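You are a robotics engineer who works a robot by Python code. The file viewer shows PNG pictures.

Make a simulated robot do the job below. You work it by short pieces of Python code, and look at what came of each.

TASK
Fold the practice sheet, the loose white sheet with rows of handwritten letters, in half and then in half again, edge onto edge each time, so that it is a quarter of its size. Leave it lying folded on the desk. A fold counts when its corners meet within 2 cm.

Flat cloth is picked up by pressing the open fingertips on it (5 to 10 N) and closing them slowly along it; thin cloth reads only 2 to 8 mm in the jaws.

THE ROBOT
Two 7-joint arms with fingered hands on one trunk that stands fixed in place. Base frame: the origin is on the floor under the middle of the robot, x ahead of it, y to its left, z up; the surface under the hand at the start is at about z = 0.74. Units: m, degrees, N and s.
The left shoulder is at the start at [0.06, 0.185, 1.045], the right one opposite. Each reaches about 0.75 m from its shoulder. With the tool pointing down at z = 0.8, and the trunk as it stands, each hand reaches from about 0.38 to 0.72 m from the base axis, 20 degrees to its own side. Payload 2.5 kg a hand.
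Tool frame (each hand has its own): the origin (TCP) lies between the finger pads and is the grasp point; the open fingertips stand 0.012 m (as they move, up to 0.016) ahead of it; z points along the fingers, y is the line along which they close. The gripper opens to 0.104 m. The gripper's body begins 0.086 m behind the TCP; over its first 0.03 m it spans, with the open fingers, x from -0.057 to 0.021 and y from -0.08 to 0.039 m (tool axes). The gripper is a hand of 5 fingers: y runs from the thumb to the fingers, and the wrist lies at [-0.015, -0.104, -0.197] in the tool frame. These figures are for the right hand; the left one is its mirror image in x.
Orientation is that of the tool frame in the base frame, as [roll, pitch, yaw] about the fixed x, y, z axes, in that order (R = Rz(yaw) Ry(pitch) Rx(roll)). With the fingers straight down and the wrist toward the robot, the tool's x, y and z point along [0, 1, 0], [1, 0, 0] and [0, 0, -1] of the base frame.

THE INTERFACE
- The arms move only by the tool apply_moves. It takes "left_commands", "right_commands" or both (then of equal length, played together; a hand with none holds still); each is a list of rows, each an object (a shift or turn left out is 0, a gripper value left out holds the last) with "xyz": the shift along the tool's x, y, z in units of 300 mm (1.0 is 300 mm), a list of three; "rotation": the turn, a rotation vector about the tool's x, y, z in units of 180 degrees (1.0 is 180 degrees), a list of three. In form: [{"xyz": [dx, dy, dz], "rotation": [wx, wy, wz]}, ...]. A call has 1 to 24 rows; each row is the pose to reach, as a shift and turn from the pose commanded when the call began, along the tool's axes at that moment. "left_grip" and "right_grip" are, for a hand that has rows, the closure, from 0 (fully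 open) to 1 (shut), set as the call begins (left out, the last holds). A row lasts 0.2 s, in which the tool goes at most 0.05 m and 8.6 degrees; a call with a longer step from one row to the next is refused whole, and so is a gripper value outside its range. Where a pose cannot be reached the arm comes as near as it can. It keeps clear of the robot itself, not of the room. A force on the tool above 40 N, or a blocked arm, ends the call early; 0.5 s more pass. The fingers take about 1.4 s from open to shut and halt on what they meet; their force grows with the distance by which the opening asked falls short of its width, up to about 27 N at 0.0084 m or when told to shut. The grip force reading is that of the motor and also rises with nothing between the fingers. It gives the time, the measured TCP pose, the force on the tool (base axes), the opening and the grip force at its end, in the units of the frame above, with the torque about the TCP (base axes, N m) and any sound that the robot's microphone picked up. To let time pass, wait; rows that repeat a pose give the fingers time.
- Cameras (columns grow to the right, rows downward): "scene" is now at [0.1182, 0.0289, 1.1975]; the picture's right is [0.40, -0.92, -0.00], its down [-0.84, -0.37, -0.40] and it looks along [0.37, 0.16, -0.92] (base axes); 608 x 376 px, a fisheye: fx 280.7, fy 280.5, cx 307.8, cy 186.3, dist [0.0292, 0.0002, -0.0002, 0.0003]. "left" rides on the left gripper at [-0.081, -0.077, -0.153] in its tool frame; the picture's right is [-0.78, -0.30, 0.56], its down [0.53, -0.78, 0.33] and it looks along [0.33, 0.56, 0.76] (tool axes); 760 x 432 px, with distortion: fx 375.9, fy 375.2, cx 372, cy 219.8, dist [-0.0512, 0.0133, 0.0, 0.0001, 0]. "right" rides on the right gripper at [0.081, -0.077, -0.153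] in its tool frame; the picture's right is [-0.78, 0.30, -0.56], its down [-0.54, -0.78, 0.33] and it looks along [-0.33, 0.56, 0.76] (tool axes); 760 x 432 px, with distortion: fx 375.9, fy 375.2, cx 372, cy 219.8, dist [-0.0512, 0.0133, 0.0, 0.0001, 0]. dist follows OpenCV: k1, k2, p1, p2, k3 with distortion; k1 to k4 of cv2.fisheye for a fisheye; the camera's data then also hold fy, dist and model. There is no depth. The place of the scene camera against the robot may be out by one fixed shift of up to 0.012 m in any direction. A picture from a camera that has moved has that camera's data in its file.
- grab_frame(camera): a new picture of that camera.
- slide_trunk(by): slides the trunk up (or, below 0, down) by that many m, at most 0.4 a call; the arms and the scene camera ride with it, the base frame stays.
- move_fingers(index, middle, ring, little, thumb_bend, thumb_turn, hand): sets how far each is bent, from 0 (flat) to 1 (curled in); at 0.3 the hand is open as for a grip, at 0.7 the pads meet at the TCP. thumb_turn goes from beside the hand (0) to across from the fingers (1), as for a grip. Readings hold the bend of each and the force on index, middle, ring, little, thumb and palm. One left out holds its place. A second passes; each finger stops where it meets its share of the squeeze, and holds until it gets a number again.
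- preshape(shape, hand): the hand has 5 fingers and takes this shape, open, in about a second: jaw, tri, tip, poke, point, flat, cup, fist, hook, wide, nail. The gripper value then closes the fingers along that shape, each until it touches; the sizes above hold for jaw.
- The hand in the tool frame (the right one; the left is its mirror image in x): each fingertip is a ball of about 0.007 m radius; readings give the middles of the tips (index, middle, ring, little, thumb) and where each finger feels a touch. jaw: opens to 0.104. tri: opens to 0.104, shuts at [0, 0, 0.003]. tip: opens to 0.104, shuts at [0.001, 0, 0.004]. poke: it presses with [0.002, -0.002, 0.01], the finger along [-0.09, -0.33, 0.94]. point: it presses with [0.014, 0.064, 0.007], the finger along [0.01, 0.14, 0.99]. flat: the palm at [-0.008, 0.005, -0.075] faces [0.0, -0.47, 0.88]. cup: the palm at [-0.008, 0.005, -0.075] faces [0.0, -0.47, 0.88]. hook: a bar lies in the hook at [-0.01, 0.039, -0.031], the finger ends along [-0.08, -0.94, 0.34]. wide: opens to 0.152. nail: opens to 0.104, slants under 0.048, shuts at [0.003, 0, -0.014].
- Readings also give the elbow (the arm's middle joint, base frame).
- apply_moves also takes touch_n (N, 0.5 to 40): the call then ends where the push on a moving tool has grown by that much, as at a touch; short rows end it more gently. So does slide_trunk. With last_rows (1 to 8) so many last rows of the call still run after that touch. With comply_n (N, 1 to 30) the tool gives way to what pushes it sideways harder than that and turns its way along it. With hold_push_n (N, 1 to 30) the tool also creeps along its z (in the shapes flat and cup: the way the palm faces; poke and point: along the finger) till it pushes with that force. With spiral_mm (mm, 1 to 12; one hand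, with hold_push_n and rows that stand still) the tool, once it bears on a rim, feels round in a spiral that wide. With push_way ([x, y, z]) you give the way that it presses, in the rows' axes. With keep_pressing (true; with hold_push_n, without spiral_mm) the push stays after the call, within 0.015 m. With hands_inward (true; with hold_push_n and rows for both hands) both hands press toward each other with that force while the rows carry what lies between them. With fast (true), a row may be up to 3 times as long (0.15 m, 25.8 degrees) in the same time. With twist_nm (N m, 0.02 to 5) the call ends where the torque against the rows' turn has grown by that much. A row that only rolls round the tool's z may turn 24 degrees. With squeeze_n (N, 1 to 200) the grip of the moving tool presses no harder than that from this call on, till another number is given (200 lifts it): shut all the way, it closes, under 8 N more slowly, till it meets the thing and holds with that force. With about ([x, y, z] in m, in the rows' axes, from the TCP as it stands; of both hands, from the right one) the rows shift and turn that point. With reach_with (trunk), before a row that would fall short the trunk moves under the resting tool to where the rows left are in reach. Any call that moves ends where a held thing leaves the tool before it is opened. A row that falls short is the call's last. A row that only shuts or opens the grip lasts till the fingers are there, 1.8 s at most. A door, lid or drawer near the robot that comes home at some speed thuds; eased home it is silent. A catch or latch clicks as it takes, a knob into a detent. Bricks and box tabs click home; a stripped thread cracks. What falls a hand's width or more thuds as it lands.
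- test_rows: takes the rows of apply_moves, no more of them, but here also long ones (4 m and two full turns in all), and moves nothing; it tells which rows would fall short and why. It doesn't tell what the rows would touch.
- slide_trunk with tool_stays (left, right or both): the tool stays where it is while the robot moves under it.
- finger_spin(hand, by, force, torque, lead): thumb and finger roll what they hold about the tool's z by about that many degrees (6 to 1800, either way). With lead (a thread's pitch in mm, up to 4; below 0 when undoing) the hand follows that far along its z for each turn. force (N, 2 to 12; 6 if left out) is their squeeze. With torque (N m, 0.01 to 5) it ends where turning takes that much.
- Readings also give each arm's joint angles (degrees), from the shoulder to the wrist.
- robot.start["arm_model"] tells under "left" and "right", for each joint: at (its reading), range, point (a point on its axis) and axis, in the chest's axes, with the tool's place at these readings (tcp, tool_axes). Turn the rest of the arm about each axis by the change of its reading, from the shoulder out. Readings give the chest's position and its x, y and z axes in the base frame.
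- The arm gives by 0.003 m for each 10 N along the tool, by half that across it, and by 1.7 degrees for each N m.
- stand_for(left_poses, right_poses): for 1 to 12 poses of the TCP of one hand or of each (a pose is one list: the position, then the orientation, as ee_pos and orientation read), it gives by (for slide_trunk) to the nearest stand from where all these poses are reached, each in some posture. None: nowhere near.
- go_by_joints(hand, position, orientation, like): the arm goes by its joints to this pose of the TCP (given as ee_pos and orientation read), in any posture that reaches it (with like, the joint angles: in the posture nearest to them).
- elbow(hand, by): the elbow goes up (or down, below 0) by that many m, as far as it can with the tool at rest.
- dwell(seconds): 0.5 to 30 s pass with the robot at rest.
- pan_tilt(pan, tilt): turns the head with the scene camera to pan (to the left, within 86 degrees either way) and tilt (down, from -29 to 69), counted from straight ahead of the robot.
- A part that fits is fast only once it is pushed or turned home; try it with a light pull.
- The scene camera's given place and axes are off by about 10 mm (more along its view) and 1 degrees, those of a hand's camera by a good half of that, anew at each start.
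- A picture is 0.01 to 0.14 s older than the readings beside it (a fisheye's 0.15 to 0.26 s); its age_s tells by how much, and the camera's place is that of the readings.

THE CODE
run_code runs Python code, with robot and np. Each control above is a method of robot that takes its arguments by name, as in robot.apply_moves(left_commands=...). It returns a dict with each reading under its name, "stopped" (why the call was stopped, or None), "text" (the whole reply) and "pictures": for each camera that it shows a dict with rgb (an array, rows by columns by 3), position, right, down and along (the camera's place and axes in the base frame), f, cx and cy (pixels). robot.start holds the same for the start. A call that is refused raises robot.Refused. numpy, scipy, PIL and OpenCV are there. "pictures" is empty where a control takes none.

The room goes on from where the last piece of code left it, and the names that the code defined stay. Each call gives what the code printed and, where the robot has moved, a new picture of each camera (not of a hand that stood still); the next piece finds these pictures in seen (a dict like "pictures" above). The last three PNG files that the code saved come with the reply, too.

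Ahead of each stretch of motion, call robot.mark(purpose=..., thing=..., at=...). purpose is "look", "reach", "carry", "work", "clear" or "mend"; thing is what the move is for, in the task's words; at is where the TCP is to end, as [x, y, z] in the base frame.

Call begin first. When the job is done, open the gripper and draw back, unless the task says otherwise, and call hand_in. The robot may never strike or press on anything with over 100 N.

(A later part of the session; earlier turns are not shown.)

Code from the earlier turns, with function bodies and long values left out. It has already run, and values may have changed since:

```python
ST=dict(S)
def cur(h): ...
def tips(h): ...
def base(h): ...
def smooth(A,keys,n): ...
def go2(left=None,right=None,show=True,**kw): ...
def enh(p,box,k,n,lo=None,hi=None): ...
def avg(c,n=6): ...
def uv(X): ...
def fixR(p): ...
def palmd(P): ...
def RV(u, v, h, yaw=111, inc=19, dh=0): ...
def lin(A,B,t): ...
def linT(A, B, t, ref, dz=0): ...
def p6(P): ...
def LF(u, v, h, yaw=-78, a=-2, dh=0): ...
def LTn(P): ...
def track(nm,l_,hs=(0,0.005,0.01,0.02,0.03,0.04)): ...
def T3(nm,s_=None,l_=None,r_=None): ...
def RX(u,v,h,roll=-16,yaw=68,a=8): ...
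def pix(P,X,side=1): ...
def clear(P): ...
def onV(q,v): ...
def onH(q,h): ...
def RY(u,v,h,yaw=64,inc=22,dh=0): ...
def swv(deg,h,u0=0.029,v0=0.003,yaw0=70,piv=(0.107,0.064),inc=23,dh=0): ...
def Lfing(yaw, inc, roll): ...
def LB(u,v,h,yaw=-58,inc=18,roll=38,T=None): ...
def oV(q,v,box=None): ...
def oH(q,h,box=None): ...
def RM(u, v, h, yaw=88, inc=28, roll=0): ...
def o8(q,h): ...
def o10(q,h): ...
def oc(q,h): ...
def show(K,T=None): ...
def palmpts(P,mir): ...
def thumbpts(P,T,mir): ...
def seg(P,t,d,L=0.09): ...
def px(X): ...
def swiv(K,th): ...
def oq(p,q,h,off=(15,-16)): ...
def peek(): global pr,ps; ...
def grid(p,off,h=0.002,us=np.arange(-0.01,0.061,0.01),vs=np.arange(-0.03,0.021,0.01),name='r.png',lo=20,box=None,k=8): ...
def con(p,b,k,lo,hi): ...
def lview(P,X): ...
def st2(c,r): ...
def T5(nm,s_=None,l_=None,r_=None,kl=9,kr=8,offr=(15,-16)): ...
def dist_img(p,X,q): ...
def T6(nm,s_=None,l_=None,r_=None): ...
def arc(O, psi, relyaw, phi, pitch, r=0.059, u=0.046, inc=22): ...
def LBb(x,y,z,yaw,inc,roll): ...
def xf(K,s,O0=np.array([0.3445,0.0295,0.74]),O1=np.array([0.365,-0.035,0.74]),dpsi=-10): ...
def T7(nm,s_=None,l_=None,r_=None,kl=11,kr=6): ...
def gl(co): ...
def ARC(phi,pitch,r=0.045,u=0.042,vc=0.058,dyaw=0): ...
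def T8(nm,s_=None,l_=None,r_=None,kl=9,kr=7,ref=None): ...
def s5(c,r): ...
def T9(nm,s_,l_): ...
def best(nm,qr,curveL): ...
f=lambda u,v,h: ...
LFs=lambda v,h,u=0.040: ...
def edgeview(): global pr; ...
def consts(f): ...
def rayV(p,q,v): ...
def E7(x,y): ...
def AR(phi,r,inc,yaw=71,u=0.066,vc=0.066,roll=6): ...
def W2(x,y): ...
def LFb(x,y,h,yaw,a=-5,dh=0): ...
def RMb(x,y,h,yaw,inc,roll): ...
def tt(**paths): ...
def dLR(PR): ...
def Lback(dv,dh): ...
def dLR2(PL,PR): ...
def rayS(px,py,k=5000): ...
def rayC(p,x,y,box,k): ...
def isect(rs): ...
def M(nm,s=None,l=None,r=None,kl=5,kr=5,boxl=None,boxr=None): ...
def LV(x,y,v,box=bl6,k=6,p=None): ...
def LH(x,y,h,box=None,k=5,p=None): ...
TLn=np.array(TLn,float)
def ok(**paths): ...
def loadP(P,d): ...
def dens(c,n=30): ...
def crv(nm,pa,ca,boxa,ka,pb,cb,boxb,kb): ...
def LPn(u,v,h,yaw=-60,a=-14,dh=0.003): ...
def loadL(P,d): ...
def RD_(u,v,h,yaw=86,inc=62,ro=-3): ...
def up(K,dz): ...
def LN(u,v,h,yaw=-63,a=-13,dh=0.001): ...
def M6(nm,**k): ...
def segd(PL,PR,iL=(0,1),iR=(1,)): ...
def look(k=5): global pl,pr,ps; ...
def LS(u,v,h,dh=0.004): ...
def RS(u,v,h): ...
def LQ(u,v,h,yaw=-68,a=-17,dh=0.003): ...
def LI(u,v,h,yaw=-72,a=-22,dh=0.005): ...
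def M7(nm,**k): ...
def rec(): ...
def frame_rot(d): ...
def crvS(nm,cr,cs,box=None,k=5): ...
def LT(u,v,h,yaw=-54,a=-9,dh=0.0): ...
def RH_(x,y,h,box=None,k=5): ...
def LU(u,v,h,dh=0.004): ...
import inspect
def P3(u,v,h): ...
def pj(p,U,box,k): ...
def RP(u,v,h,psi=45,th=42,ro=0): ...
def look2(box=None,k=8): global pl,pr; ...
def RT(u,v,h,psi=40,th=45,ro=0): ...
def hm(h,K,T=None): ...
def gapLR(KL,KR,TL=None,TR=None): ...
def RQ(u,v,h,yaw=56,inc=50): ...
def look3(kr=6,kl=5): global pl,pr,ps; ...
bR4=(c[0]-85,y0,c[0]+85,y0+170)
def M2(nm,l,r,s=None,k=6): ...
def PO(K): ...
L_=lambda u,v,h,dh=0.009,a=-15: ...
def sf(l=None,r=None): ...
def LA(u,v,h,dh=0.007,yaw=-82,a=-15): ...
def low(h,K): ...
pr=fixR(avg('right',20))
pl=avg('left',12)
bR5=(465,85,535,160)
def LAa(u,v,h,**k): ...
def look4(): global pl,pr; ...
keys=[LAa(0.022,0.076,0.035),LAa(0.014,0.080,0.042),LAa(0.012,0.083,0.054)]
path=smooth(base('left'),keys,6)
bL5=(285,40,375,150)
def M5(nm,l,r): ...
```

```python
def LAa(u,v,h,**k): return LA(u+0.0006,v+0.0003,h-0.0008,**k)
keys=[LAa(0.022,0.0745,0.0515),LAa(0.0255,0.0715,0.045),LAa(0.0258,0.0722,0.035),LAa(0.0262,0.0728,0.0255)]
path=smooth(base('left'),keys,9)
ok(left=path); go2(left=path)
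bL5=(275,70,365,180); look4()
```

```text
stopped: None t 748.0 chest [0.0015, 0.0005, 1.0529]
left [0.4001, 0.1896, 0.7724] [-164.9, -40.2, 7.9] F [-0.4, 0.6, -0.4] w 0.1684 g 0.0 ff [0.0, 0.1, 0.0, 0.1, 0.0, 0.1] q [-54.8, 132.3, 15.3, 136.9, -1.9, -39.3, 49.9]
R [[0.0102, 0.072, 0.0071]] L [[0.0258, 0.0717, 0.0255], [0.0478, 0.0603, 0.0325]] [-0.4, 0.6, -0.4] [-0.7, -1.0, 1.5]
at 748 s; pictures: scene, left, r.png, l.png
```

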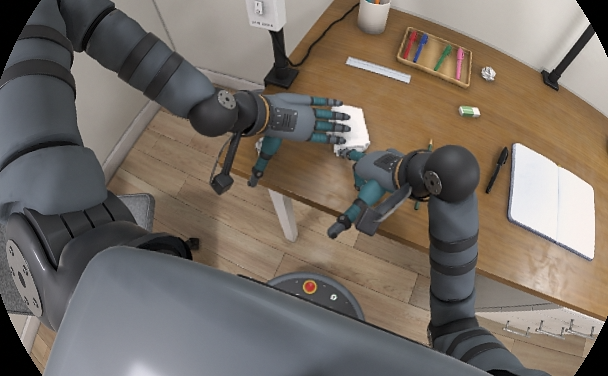

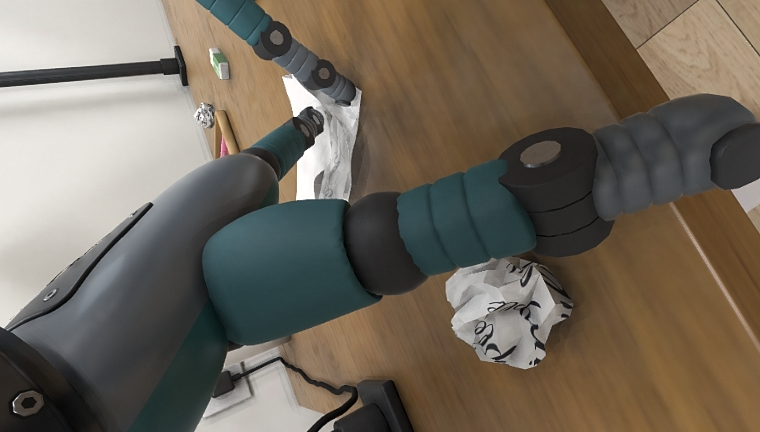

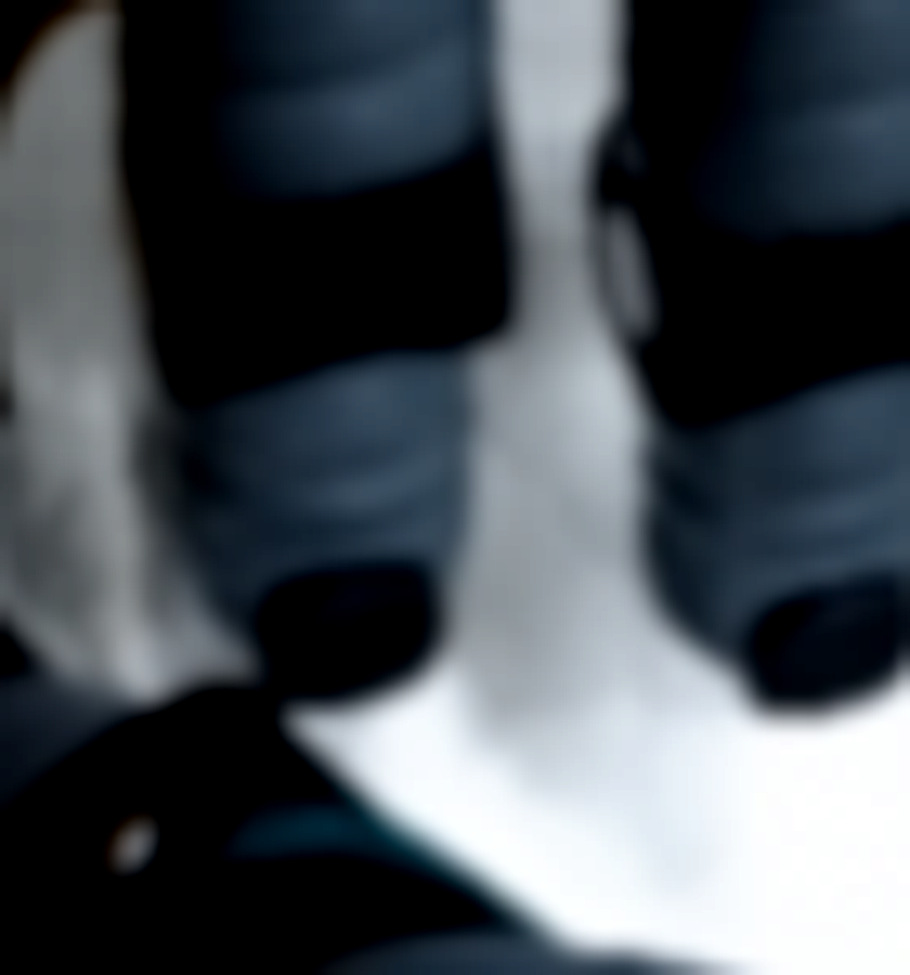

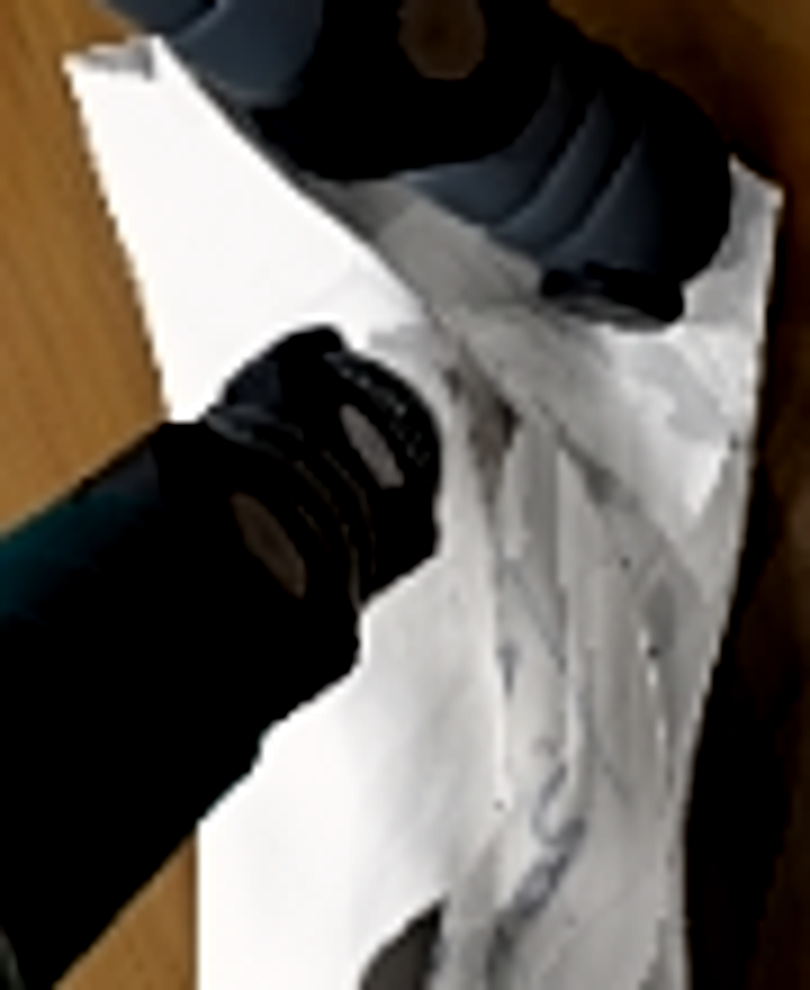

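```python
def LE(u,v,h,dh=0.002,yaw=-66,a=-12): return LF(u,v,h,yaw,a,dh)
keys=[LA(0.027,0.076,0.04),LA(0.034,0.092,0.048,0.005,-76,-13),LE(0.05,0.113,0.036),LE(0.057,0.115,0.016)]
path=smooth(base('left'),keys,12)
print(tt(left=path),[float(palmd(k).min()) for k in path],low('left',path[-1])); show(path[-1],TLn)
print(np.round([uv(k[0]+k[1]@TLn[0])[0] for k in path],3).tolist())
```

```text
every row is in reach [0.04, 0.046, 0.05, 0.053, 0.054, 0.057, 0.055, 0.052, 0.047, 0.039, 0.031, 0.024] 0.053
[[0.057, 0.115, 0.016], [0.0819, 0.1082, 0.018], [0.0983, 0.1122, 0.0348], [0.1102, 0.1305, 0.0604], [-0.0606, 0.2506, 0.0483]]
[[0.027, 0.074, 0.034], [0.027, 0.077, 0.042], [0.029, 0.081, 0.047], [0.031, 0.086, 0.048], [0.034, 0.093, 0.048], [0.038, 0.099, 0.048], [0.041, 0.104, 0.048], [0.044, 0.108, 0.046], [0.048, 0.111, 0.042], [0.051, 0.113, 0.034], [0.054, 0.114, 0.024], [0.057, 0.115, 0.016]]
at 748 s; pictures: scene
```

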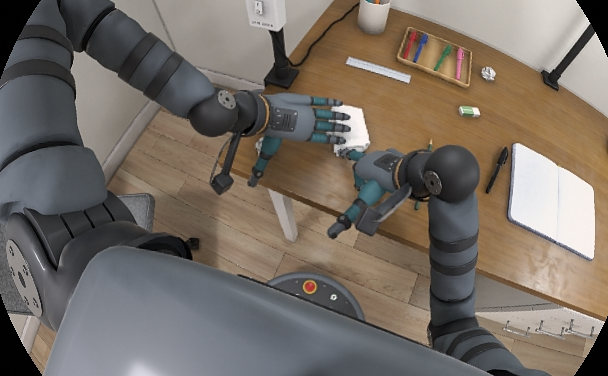

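```python
robot.mark(purpose='mend',thing='open edge of the practice sheet, to reopen the second fold',at=np.round(path[-1][0],3).tolist())
go2(left=path)
bl=(240,0,420,190); look3()
```

```text
stopped: stopped in row 5 (left hand): the held thing left the tool; the commanded pose is now the measured one t 749.3 chest [0.0015, 0.0004, 1.0529]
left [0.397, 0.1947, 0.7921] [-165.5, -39.2, 9.1] F [0.0, 0.1, -0.5] w 0.1684 g 0.1 ff [0.1, 0.0, 0.0, 0.1, 0.0, 0.1] q [-46.8, 131.9, 11.7, 138.9, 2.5, -35.8, 48.8]
stopped: None t 751.6 chest [0.0014, 0.0006, 1.0529]
left [0.3829, 0.2365, 0.7569] [-168.0, -28.0, 23.5] F [0.2, -0.1, 1.0] w 0.1684 g 0.1 ff [0.0, 0.0, 0.0, 0.0, 0.0, 0.0] q [-46.9, 128.3, 7.0, 132.6, 11.0, -28.4, 52.3]
R [[0.0101, 0.0719, 0.0071]] L [[0.0551, 0.1134, 0.0172], [0.0802, 0.1077, 0.019]]
at 752 s; pictures: scene, left, r.png, s.png, l.png
```

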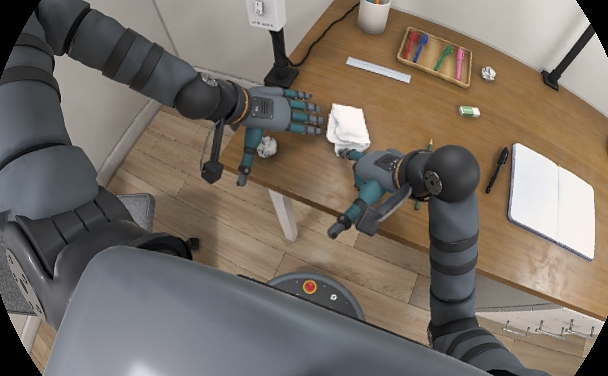

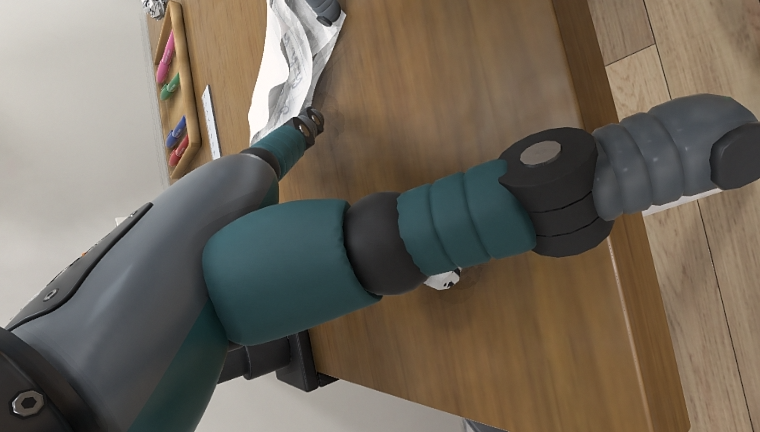

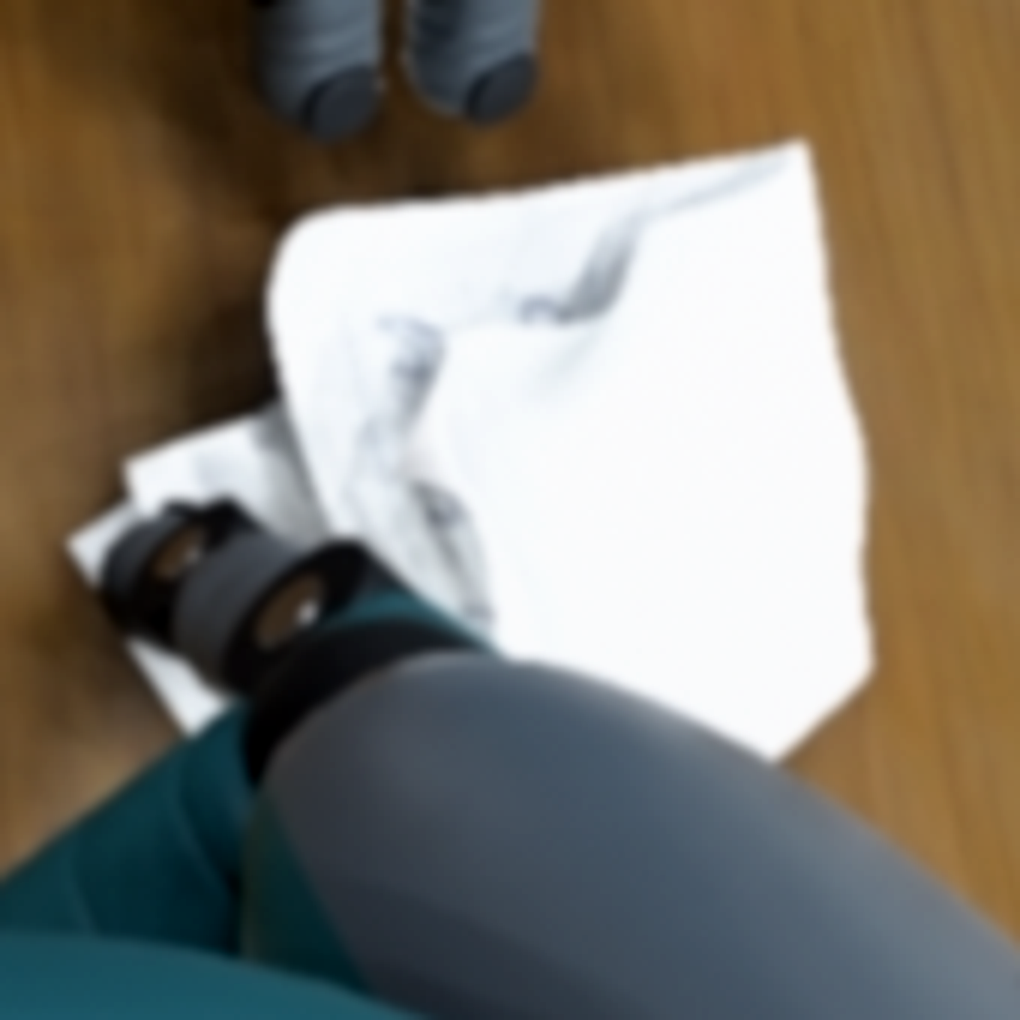

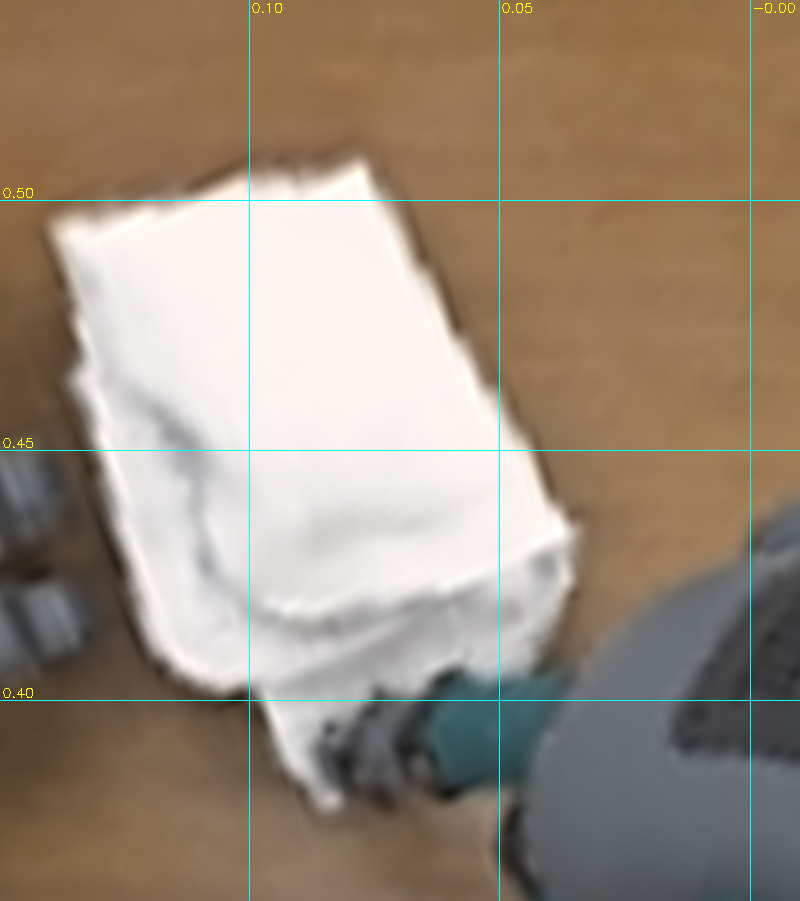

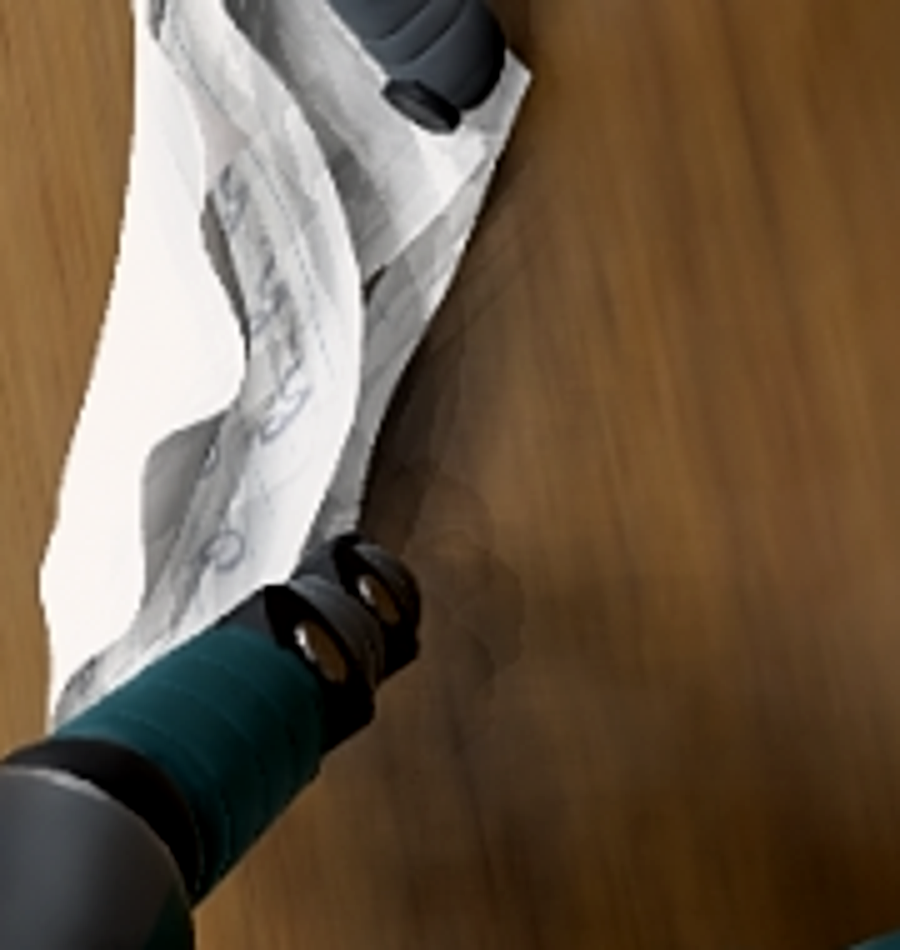

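```python
ULe=[(330,180),(348,225),(358,280),(361,340),(357,400),(345,450),(325,495),(305,545),(285,580),(220,625),(140,680),(70,720)]
crv('UL open',pr,[(272,290),(285,240),(320,212),(380,205),(450,198),(520,188),(600,175),(680,163),(760,150)],bR4,6,pl,ULe,bl,5)
crv('UL open s',pr,[(320,212),(380,205),(450,198),(520,188),(600,175),(680,163),(760,150),(805,140)],bR4,6,pr,[(0,0),(1,1)],bR4,6) if False else None
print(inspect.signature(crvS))
crvS('UL s',[(320,212),(380,205),(450,198),(520,188),(600,175),(680,163),(760,150),(805,140)],[(200,690),(165,665),(140,620),(120,560),(100,480),(85,400),(72,320),(52,225)]) if False else None
for h in (0.002,0.006,0.01): print(h,[LH(*q,h) for q in [(530,75),(470,240),(420,345),(380,420),(360,520)]])
for h in (0.006,0.01,0.014): print('UR',h,[LH(*q,h) for q in [(480,160),(420,225),(365,280)]])
print('UR r',[[RH_(*q,h,bR4,6) for q in [(122,462),(200,428),(272,398)]] for h in (0.006,0.012)])
crv('UR',pr,[(122,462),(160,447),(200,428),(240,412),(272,398)],bR4,6,pl,[(500,135),(480,160),(450,193),(420,225),(392,255),(365,280)],bl,5)
```

```text
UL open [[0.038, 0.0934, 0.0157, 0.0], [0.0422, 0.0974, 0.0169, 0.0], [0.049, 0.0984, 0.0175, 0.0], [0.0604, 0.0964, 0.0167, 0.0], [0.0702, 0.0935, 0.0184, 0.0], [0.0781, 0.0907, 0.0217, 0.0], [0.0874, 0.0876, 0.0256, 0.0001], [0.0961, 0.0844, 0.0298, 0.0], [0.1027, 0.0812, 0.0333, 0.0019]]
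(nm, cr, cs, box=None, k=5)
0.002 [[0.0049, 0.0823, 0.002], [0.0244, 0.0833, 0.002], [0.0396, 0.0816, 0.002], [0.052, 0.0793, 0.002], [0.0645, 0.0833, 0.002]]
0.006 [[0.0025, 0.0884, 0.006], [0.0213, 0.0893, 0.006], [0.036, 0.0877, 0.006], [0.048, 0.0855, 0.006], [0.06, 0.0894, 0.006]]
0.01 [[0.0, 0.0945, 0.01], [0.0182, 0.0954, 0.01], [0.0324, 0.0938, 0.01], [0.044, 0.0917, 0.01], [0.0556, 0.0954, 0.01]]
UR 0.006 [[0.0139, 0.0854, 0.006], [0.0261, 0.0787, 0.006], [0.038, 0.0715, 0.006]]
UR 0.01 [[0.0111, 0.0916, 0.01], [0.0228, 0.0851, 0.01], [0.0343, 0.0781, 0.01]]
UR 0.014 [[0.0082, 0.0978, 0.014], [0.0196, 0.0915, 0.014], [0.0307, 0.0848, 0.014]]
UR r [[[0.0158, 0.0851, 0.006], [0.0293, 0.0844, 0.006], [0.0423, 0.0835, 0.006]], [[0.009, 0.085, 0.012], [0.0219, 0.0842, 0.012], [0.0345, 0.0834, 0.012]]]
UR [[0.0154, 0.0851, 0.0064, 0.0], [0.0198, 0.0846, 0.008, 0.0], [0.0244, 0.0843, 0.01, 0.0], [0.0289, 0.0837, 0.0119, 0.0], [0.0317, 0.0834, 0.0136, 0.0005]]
at 752 s; pictures: none, as the robot has not moved
```

```python
def LE(u,v,h,dh=0.001,yaw=-58,a=-10): return LF(u+0.001,v+0.001,h-0.001,yaw,a,dh)
keys=[LE(0.049,0.109,0.0095),LE(0.047,0.101,0.0086),LE(0.047,0.0955,0.0095),LE(0.047,0.0925,0.018),LE(0.047,0.087,0.029)]
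path=smooth(base('left'),keys,12)
print([float(palmd(k).min()) for k in path],[low('left',k) for k in path]); show(path[-1],TLn)
print(np.round([uv(k[0]+k[1]@TLn[0])[0] for k in path],4).tolist())
ok(left=path)
if min(palmd(k).min() for k in path)>=0.011:
    go2(left=path); look3()
```

```text
[0.023, 0.022, 0.021, 0.021, 0.022, 0.025, 0.027, 0.028, 0.033, 0.04, 0.045, 0.048] [0.052, 0.051, 0.05, 0.048, 0.047, 0.046, 0.044, 0.044, 0.049, 0.056, 0.061, 0.064]
[[0.048, 0.088, 0.028], [0.0736, 0.0844, 0.029], [0.0901, 0.091, 0.0449], [0.1008, 0.1115, 0.0694], [-0.084, 0.2092, 0.062]]
[[0.0561, 0.116, 0.0151], [0.0553, 0.1171, 0.014], [0.0545, 0.118, 0.0128], [0.0537, 0.1181, 0.0116], [0.0527, 0.1168, 0.0104], [0.0512, 0.1132, 0.0092], [0.049, 0.107, 0.008], [0.0479, 0.0988, 0.0077], [0.048, 0.0944, 0.0123], [0.048, 0.0928, 0.0193], [0.048, 0.0904, 0.0243], [0.048, 0.088, 0.028]]
stopped: None t 754.4 chest [0.0014, 0.0004, 1.0529]
left [0.3753, 0.2048, 0.7648] [-170.1, -25.4, 31.9] F [-0.1, 0.5, -0.5] w 0.1684 g 0.1 ff [0.0, 0.0, 0.0, 0.0, 0.0, 0.1] q [-50.9, 131.5, 15.7, 136.7, 18.7, -37.6, 58.3]
R [[0.0101, 0.0719, 0.0071]] L [[0.0472, 0.087, 0.0291], [0.0729, 0.0847, 0.0299]]
at 754 s; pictures: scene, left, r.png, s.png, l.png
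```

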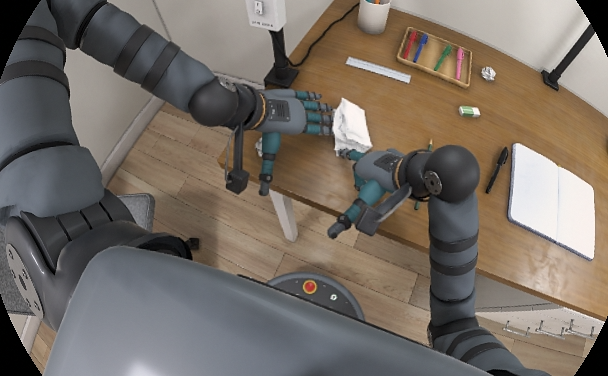

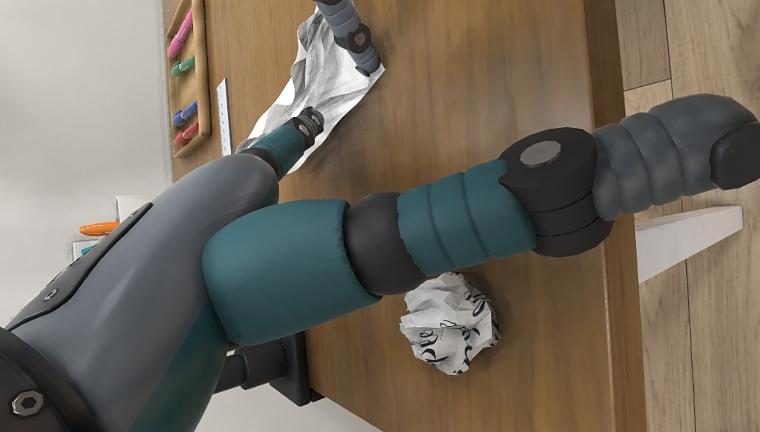

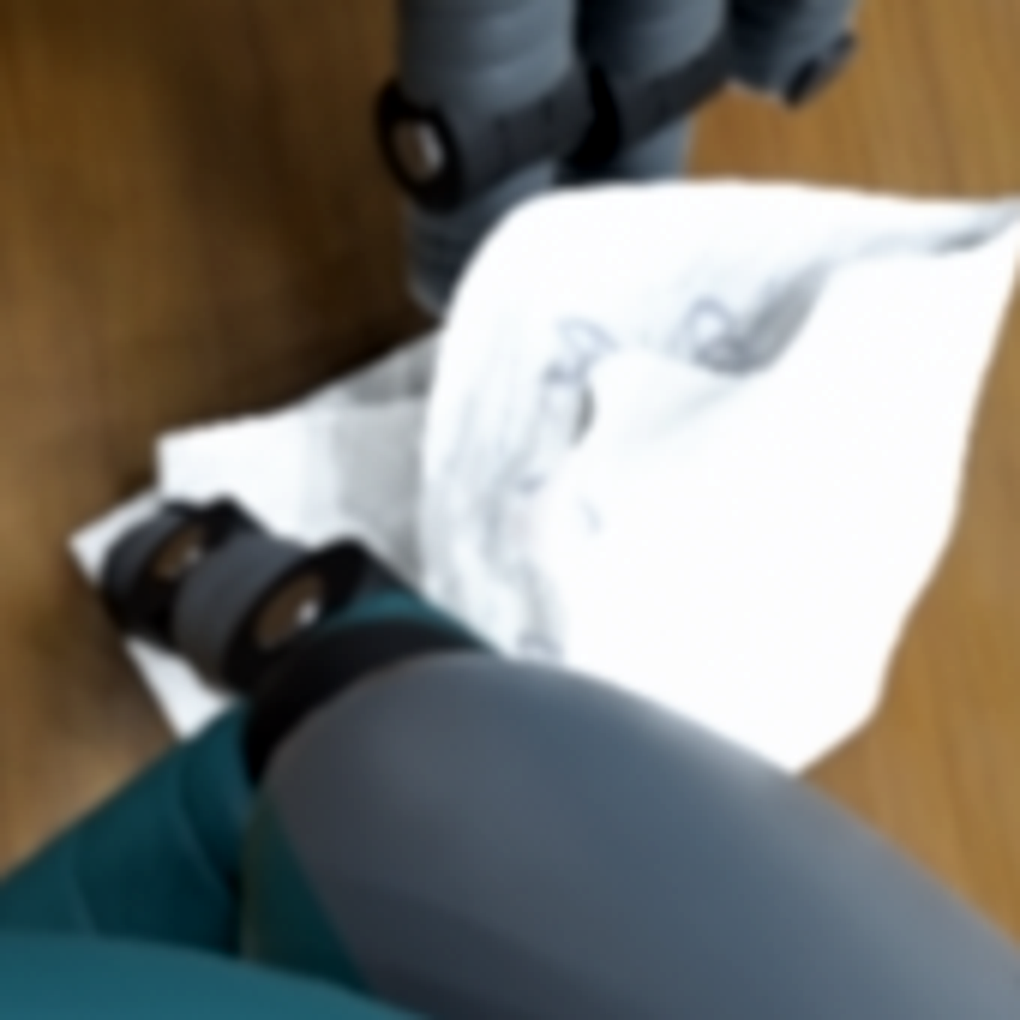

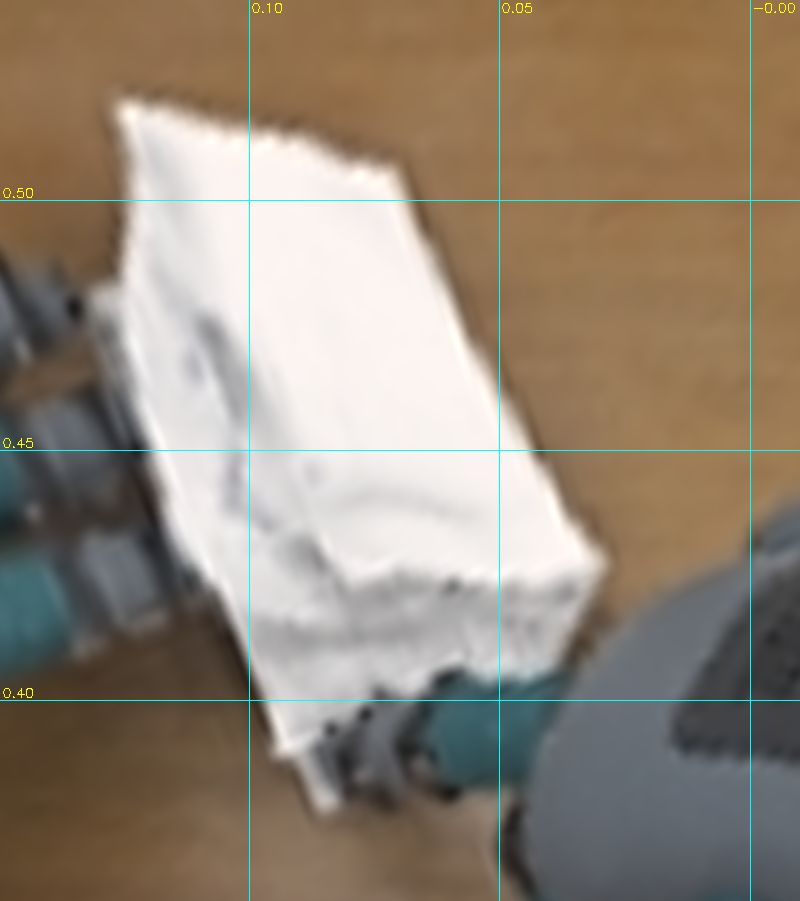

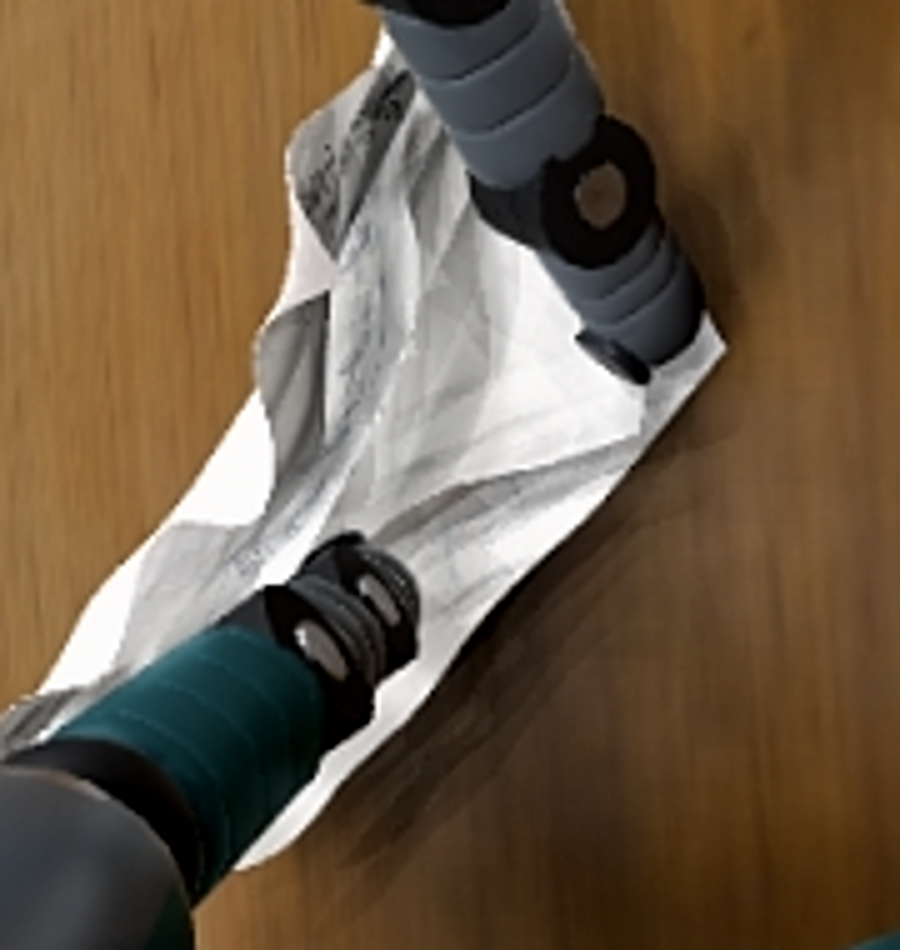

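```python
crv('UR',pr,[(160,440),(230,422),(300,406),(360,400),(420,395)],bR4,6,pl,[(640,435),(600,452),(560,465),(500,478),(450,490),(420,505),(400,520),(365,548)],bl,5)
crv('LR',pr,[(330,385),(380,360),(435,332)],bR4,6,pl,[(725,348),(640,455),(570,535),(490,610),(440,685),(340,780),(300,845)],bl,5)
M('CR',s=(90,290),l=(245,868)); 
crv('UL',pr,[(425,500),(428,400),(445,320),(480,240),(520,203)],bR4,6,pl,[(405,180),(415,260),(412,340),(385,400),(350,470),(320,535),(290,570)],bl,5)
```

```text
UR [[0.0177, 0.0852, 0.0102, 0.0], [0.0239, 0.0833, 0.0141, 0.0], [0.0291, 0.0812, 0.0188, 0.0], [0.0341, 0.0787, 0.0219, 0.0], [0.0407, 0.0761, 0.0238, 0.0]]
LR [[0.0473, 0.0817, 0.0098, 0.0001], [0.0564, 0.0814, 0.0104, 0.0], [0.0672, 0.0811, 0.0111, 0.0001]]
CR [0.1041, 0.08, 0.0211] [0.0013, 0.0013]
UL [[0.027, 0.0669, 0.0284, 0.0], [0.027, 0.0756, 0.0339, 0.0], [0.0294, 0.0816, 0.0378, 0.0], [0.0359, 0.0867, 0.0407, 0.0], [0.0412, 0.0879, 0.0429, 0.0001]]
at 754 s; pictures: none, as the robot has not moved
```

```python
keys=[LE(0.049,0.081,0.039),LE(0.052,0.071,0.048)]
path=smooth(base('left'),keys,5)
ok(left=path); go2(left=path); bR4=(424,30,624,220); bl=(220,0,420,200); look3(kr=5)
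```

```text
stopped: None t 755.7 chest [0.0016, 0.0004, 1.0534]
left [0.3873, 0.1923, 0.7828] [-170.1, -25.5, 31.9] F [-0.9, -0.7, 0.7] w 0.1684 g 0.0 ff [0.0, 0.0, 0.0, 0.0, 0.0, 0.1] q [-48.3, 135.0, 18.4, 135.8, 26.0, -36.3, 56.7]
R [[0.0103, 0.072, 0.0071]] L [[0.0521, 0.0704, 0.047], [0.0778, 0.0681, 0.0479]]
at 756 s; pictures: scene, left, r.png, s.png, l.png
```

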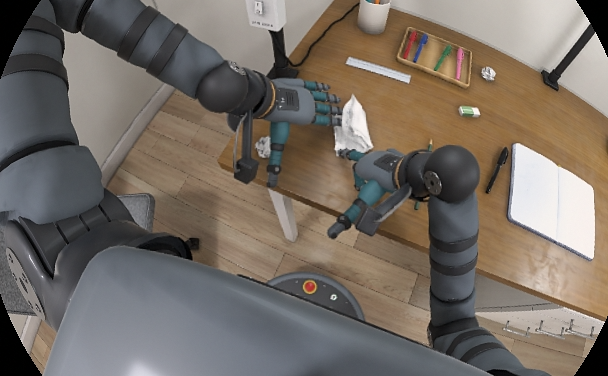

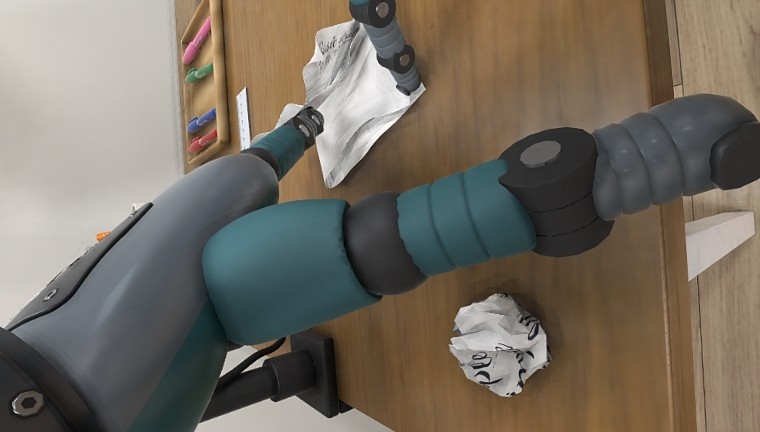

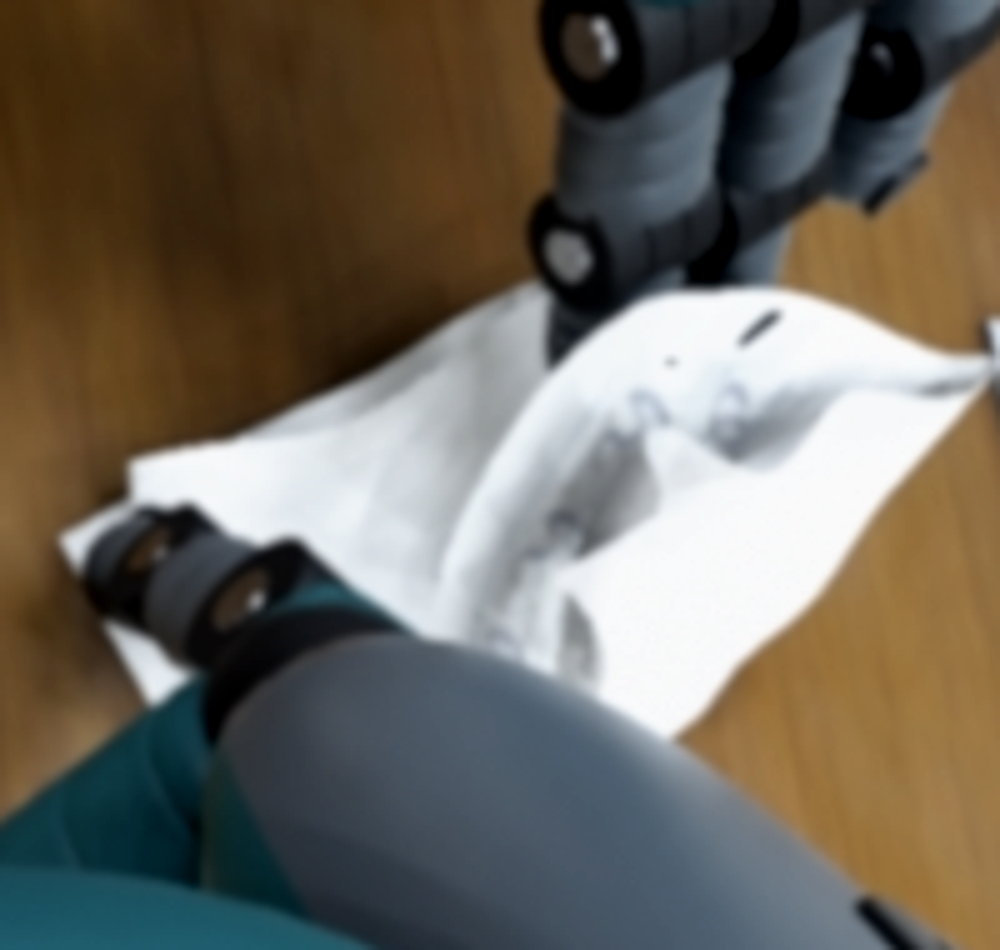

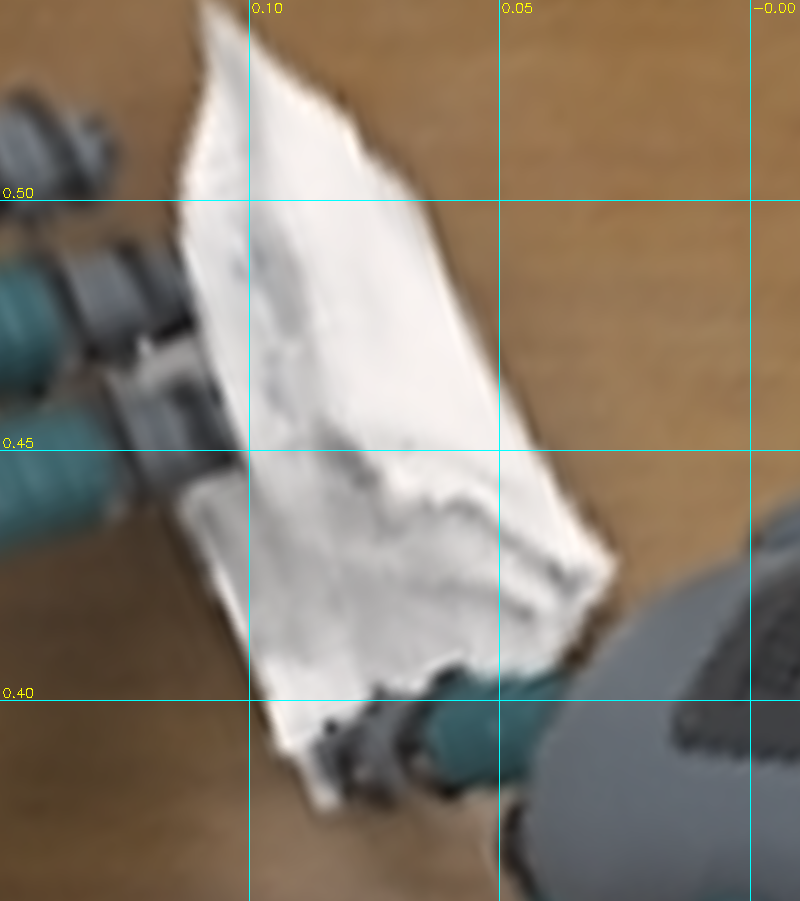

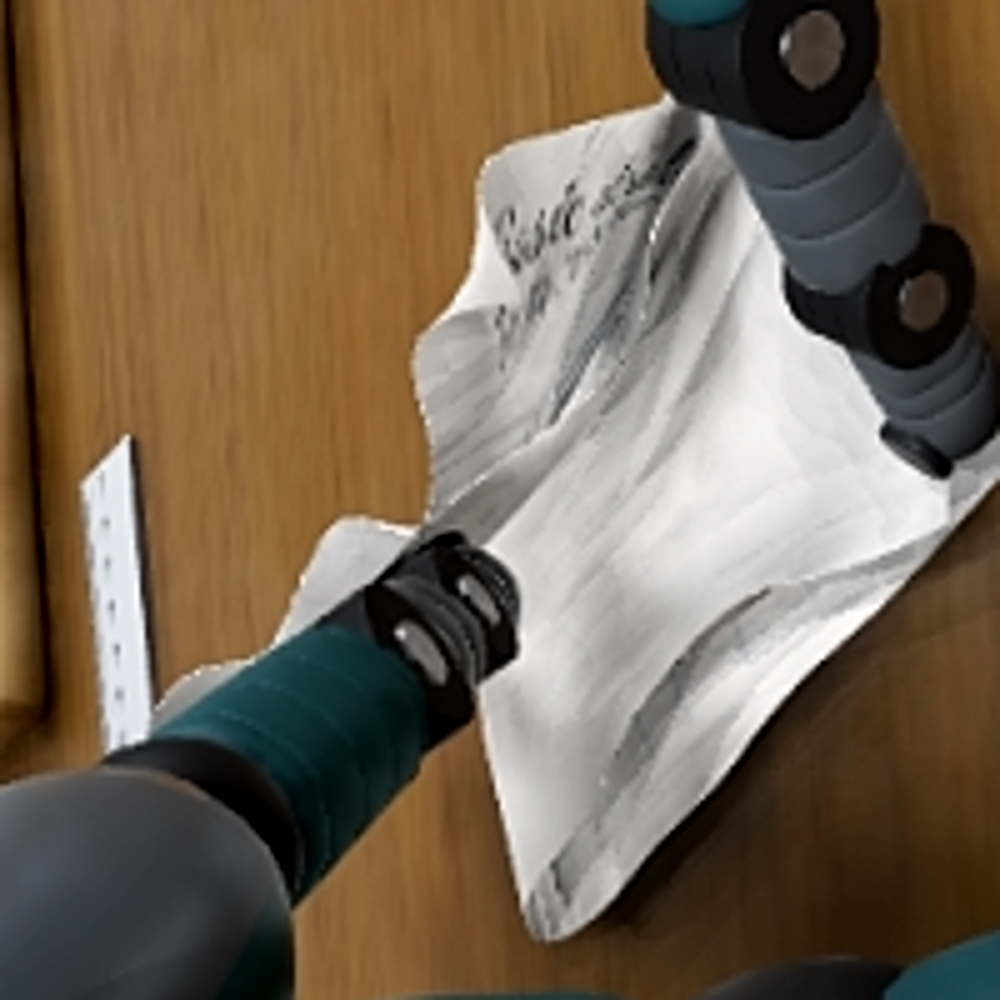

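```python
keys=[LE(0.054,0.057,0.038),LE(0.055,0.047,0.028),LE(0.055,0.0445,0.018),LE(0.055,0.0445,0.0095)]
path=smooth(base('left'),keys,8)
ok(left=path); print([float(palmd(k).min()) for k in path],low('left',path[-1]),gapLR(path[-1],cur('right')))
go2(left=path); look3(kr=5)
```

```text
[0.067, 0.066, 0.065, 0.065, 0.063, 0.059, 0.056, 0.053] 0.037 (np.float64(0.0223), [0.045, 0.075, 0.028], [0.01, 0.072, 0.007])
stopped: stopped in row 8 (left hand): the held thing left the tool; the commanded pose is now the measured one t 758.1 chest [0.0017, 0.0003, 1.0534]
left [0.4025, 0.1709, 0.745] [-170.1, -25.5, 31.9] F [0.9, -0.8, -0.3] w 0.1684 g 0.1 ff [0.0, 0.0, 0.0, 0.0, 0.0, 0.1] q [-62.8, 139.4, 26.8, 129.4, 20.9, -40.5, 61.7]
stopped: None t 758.6 chest [0.0017, 0.0002, 1.0534]
left [0.4033, 0.1697, 0.746] [-169.7, -25.6, 31.8] F [0.1, -0.7, 0.9] w 0.1684 g 0.0 ff [0.0, 0.1, 0.0, 0.1, 0.0, 0.0] q [-62.8, 140.1, 26.8, 129.2, 21.6, -40.6, 61.7]
R [[0.0102, 0.0718, 0.0071]] L [[0.0561, 0.0429, 0.0096], [0.0817, 0.0407, 0.0104]]
at 759 s; pictures: scene, left, r.png, s.png, l.png
```

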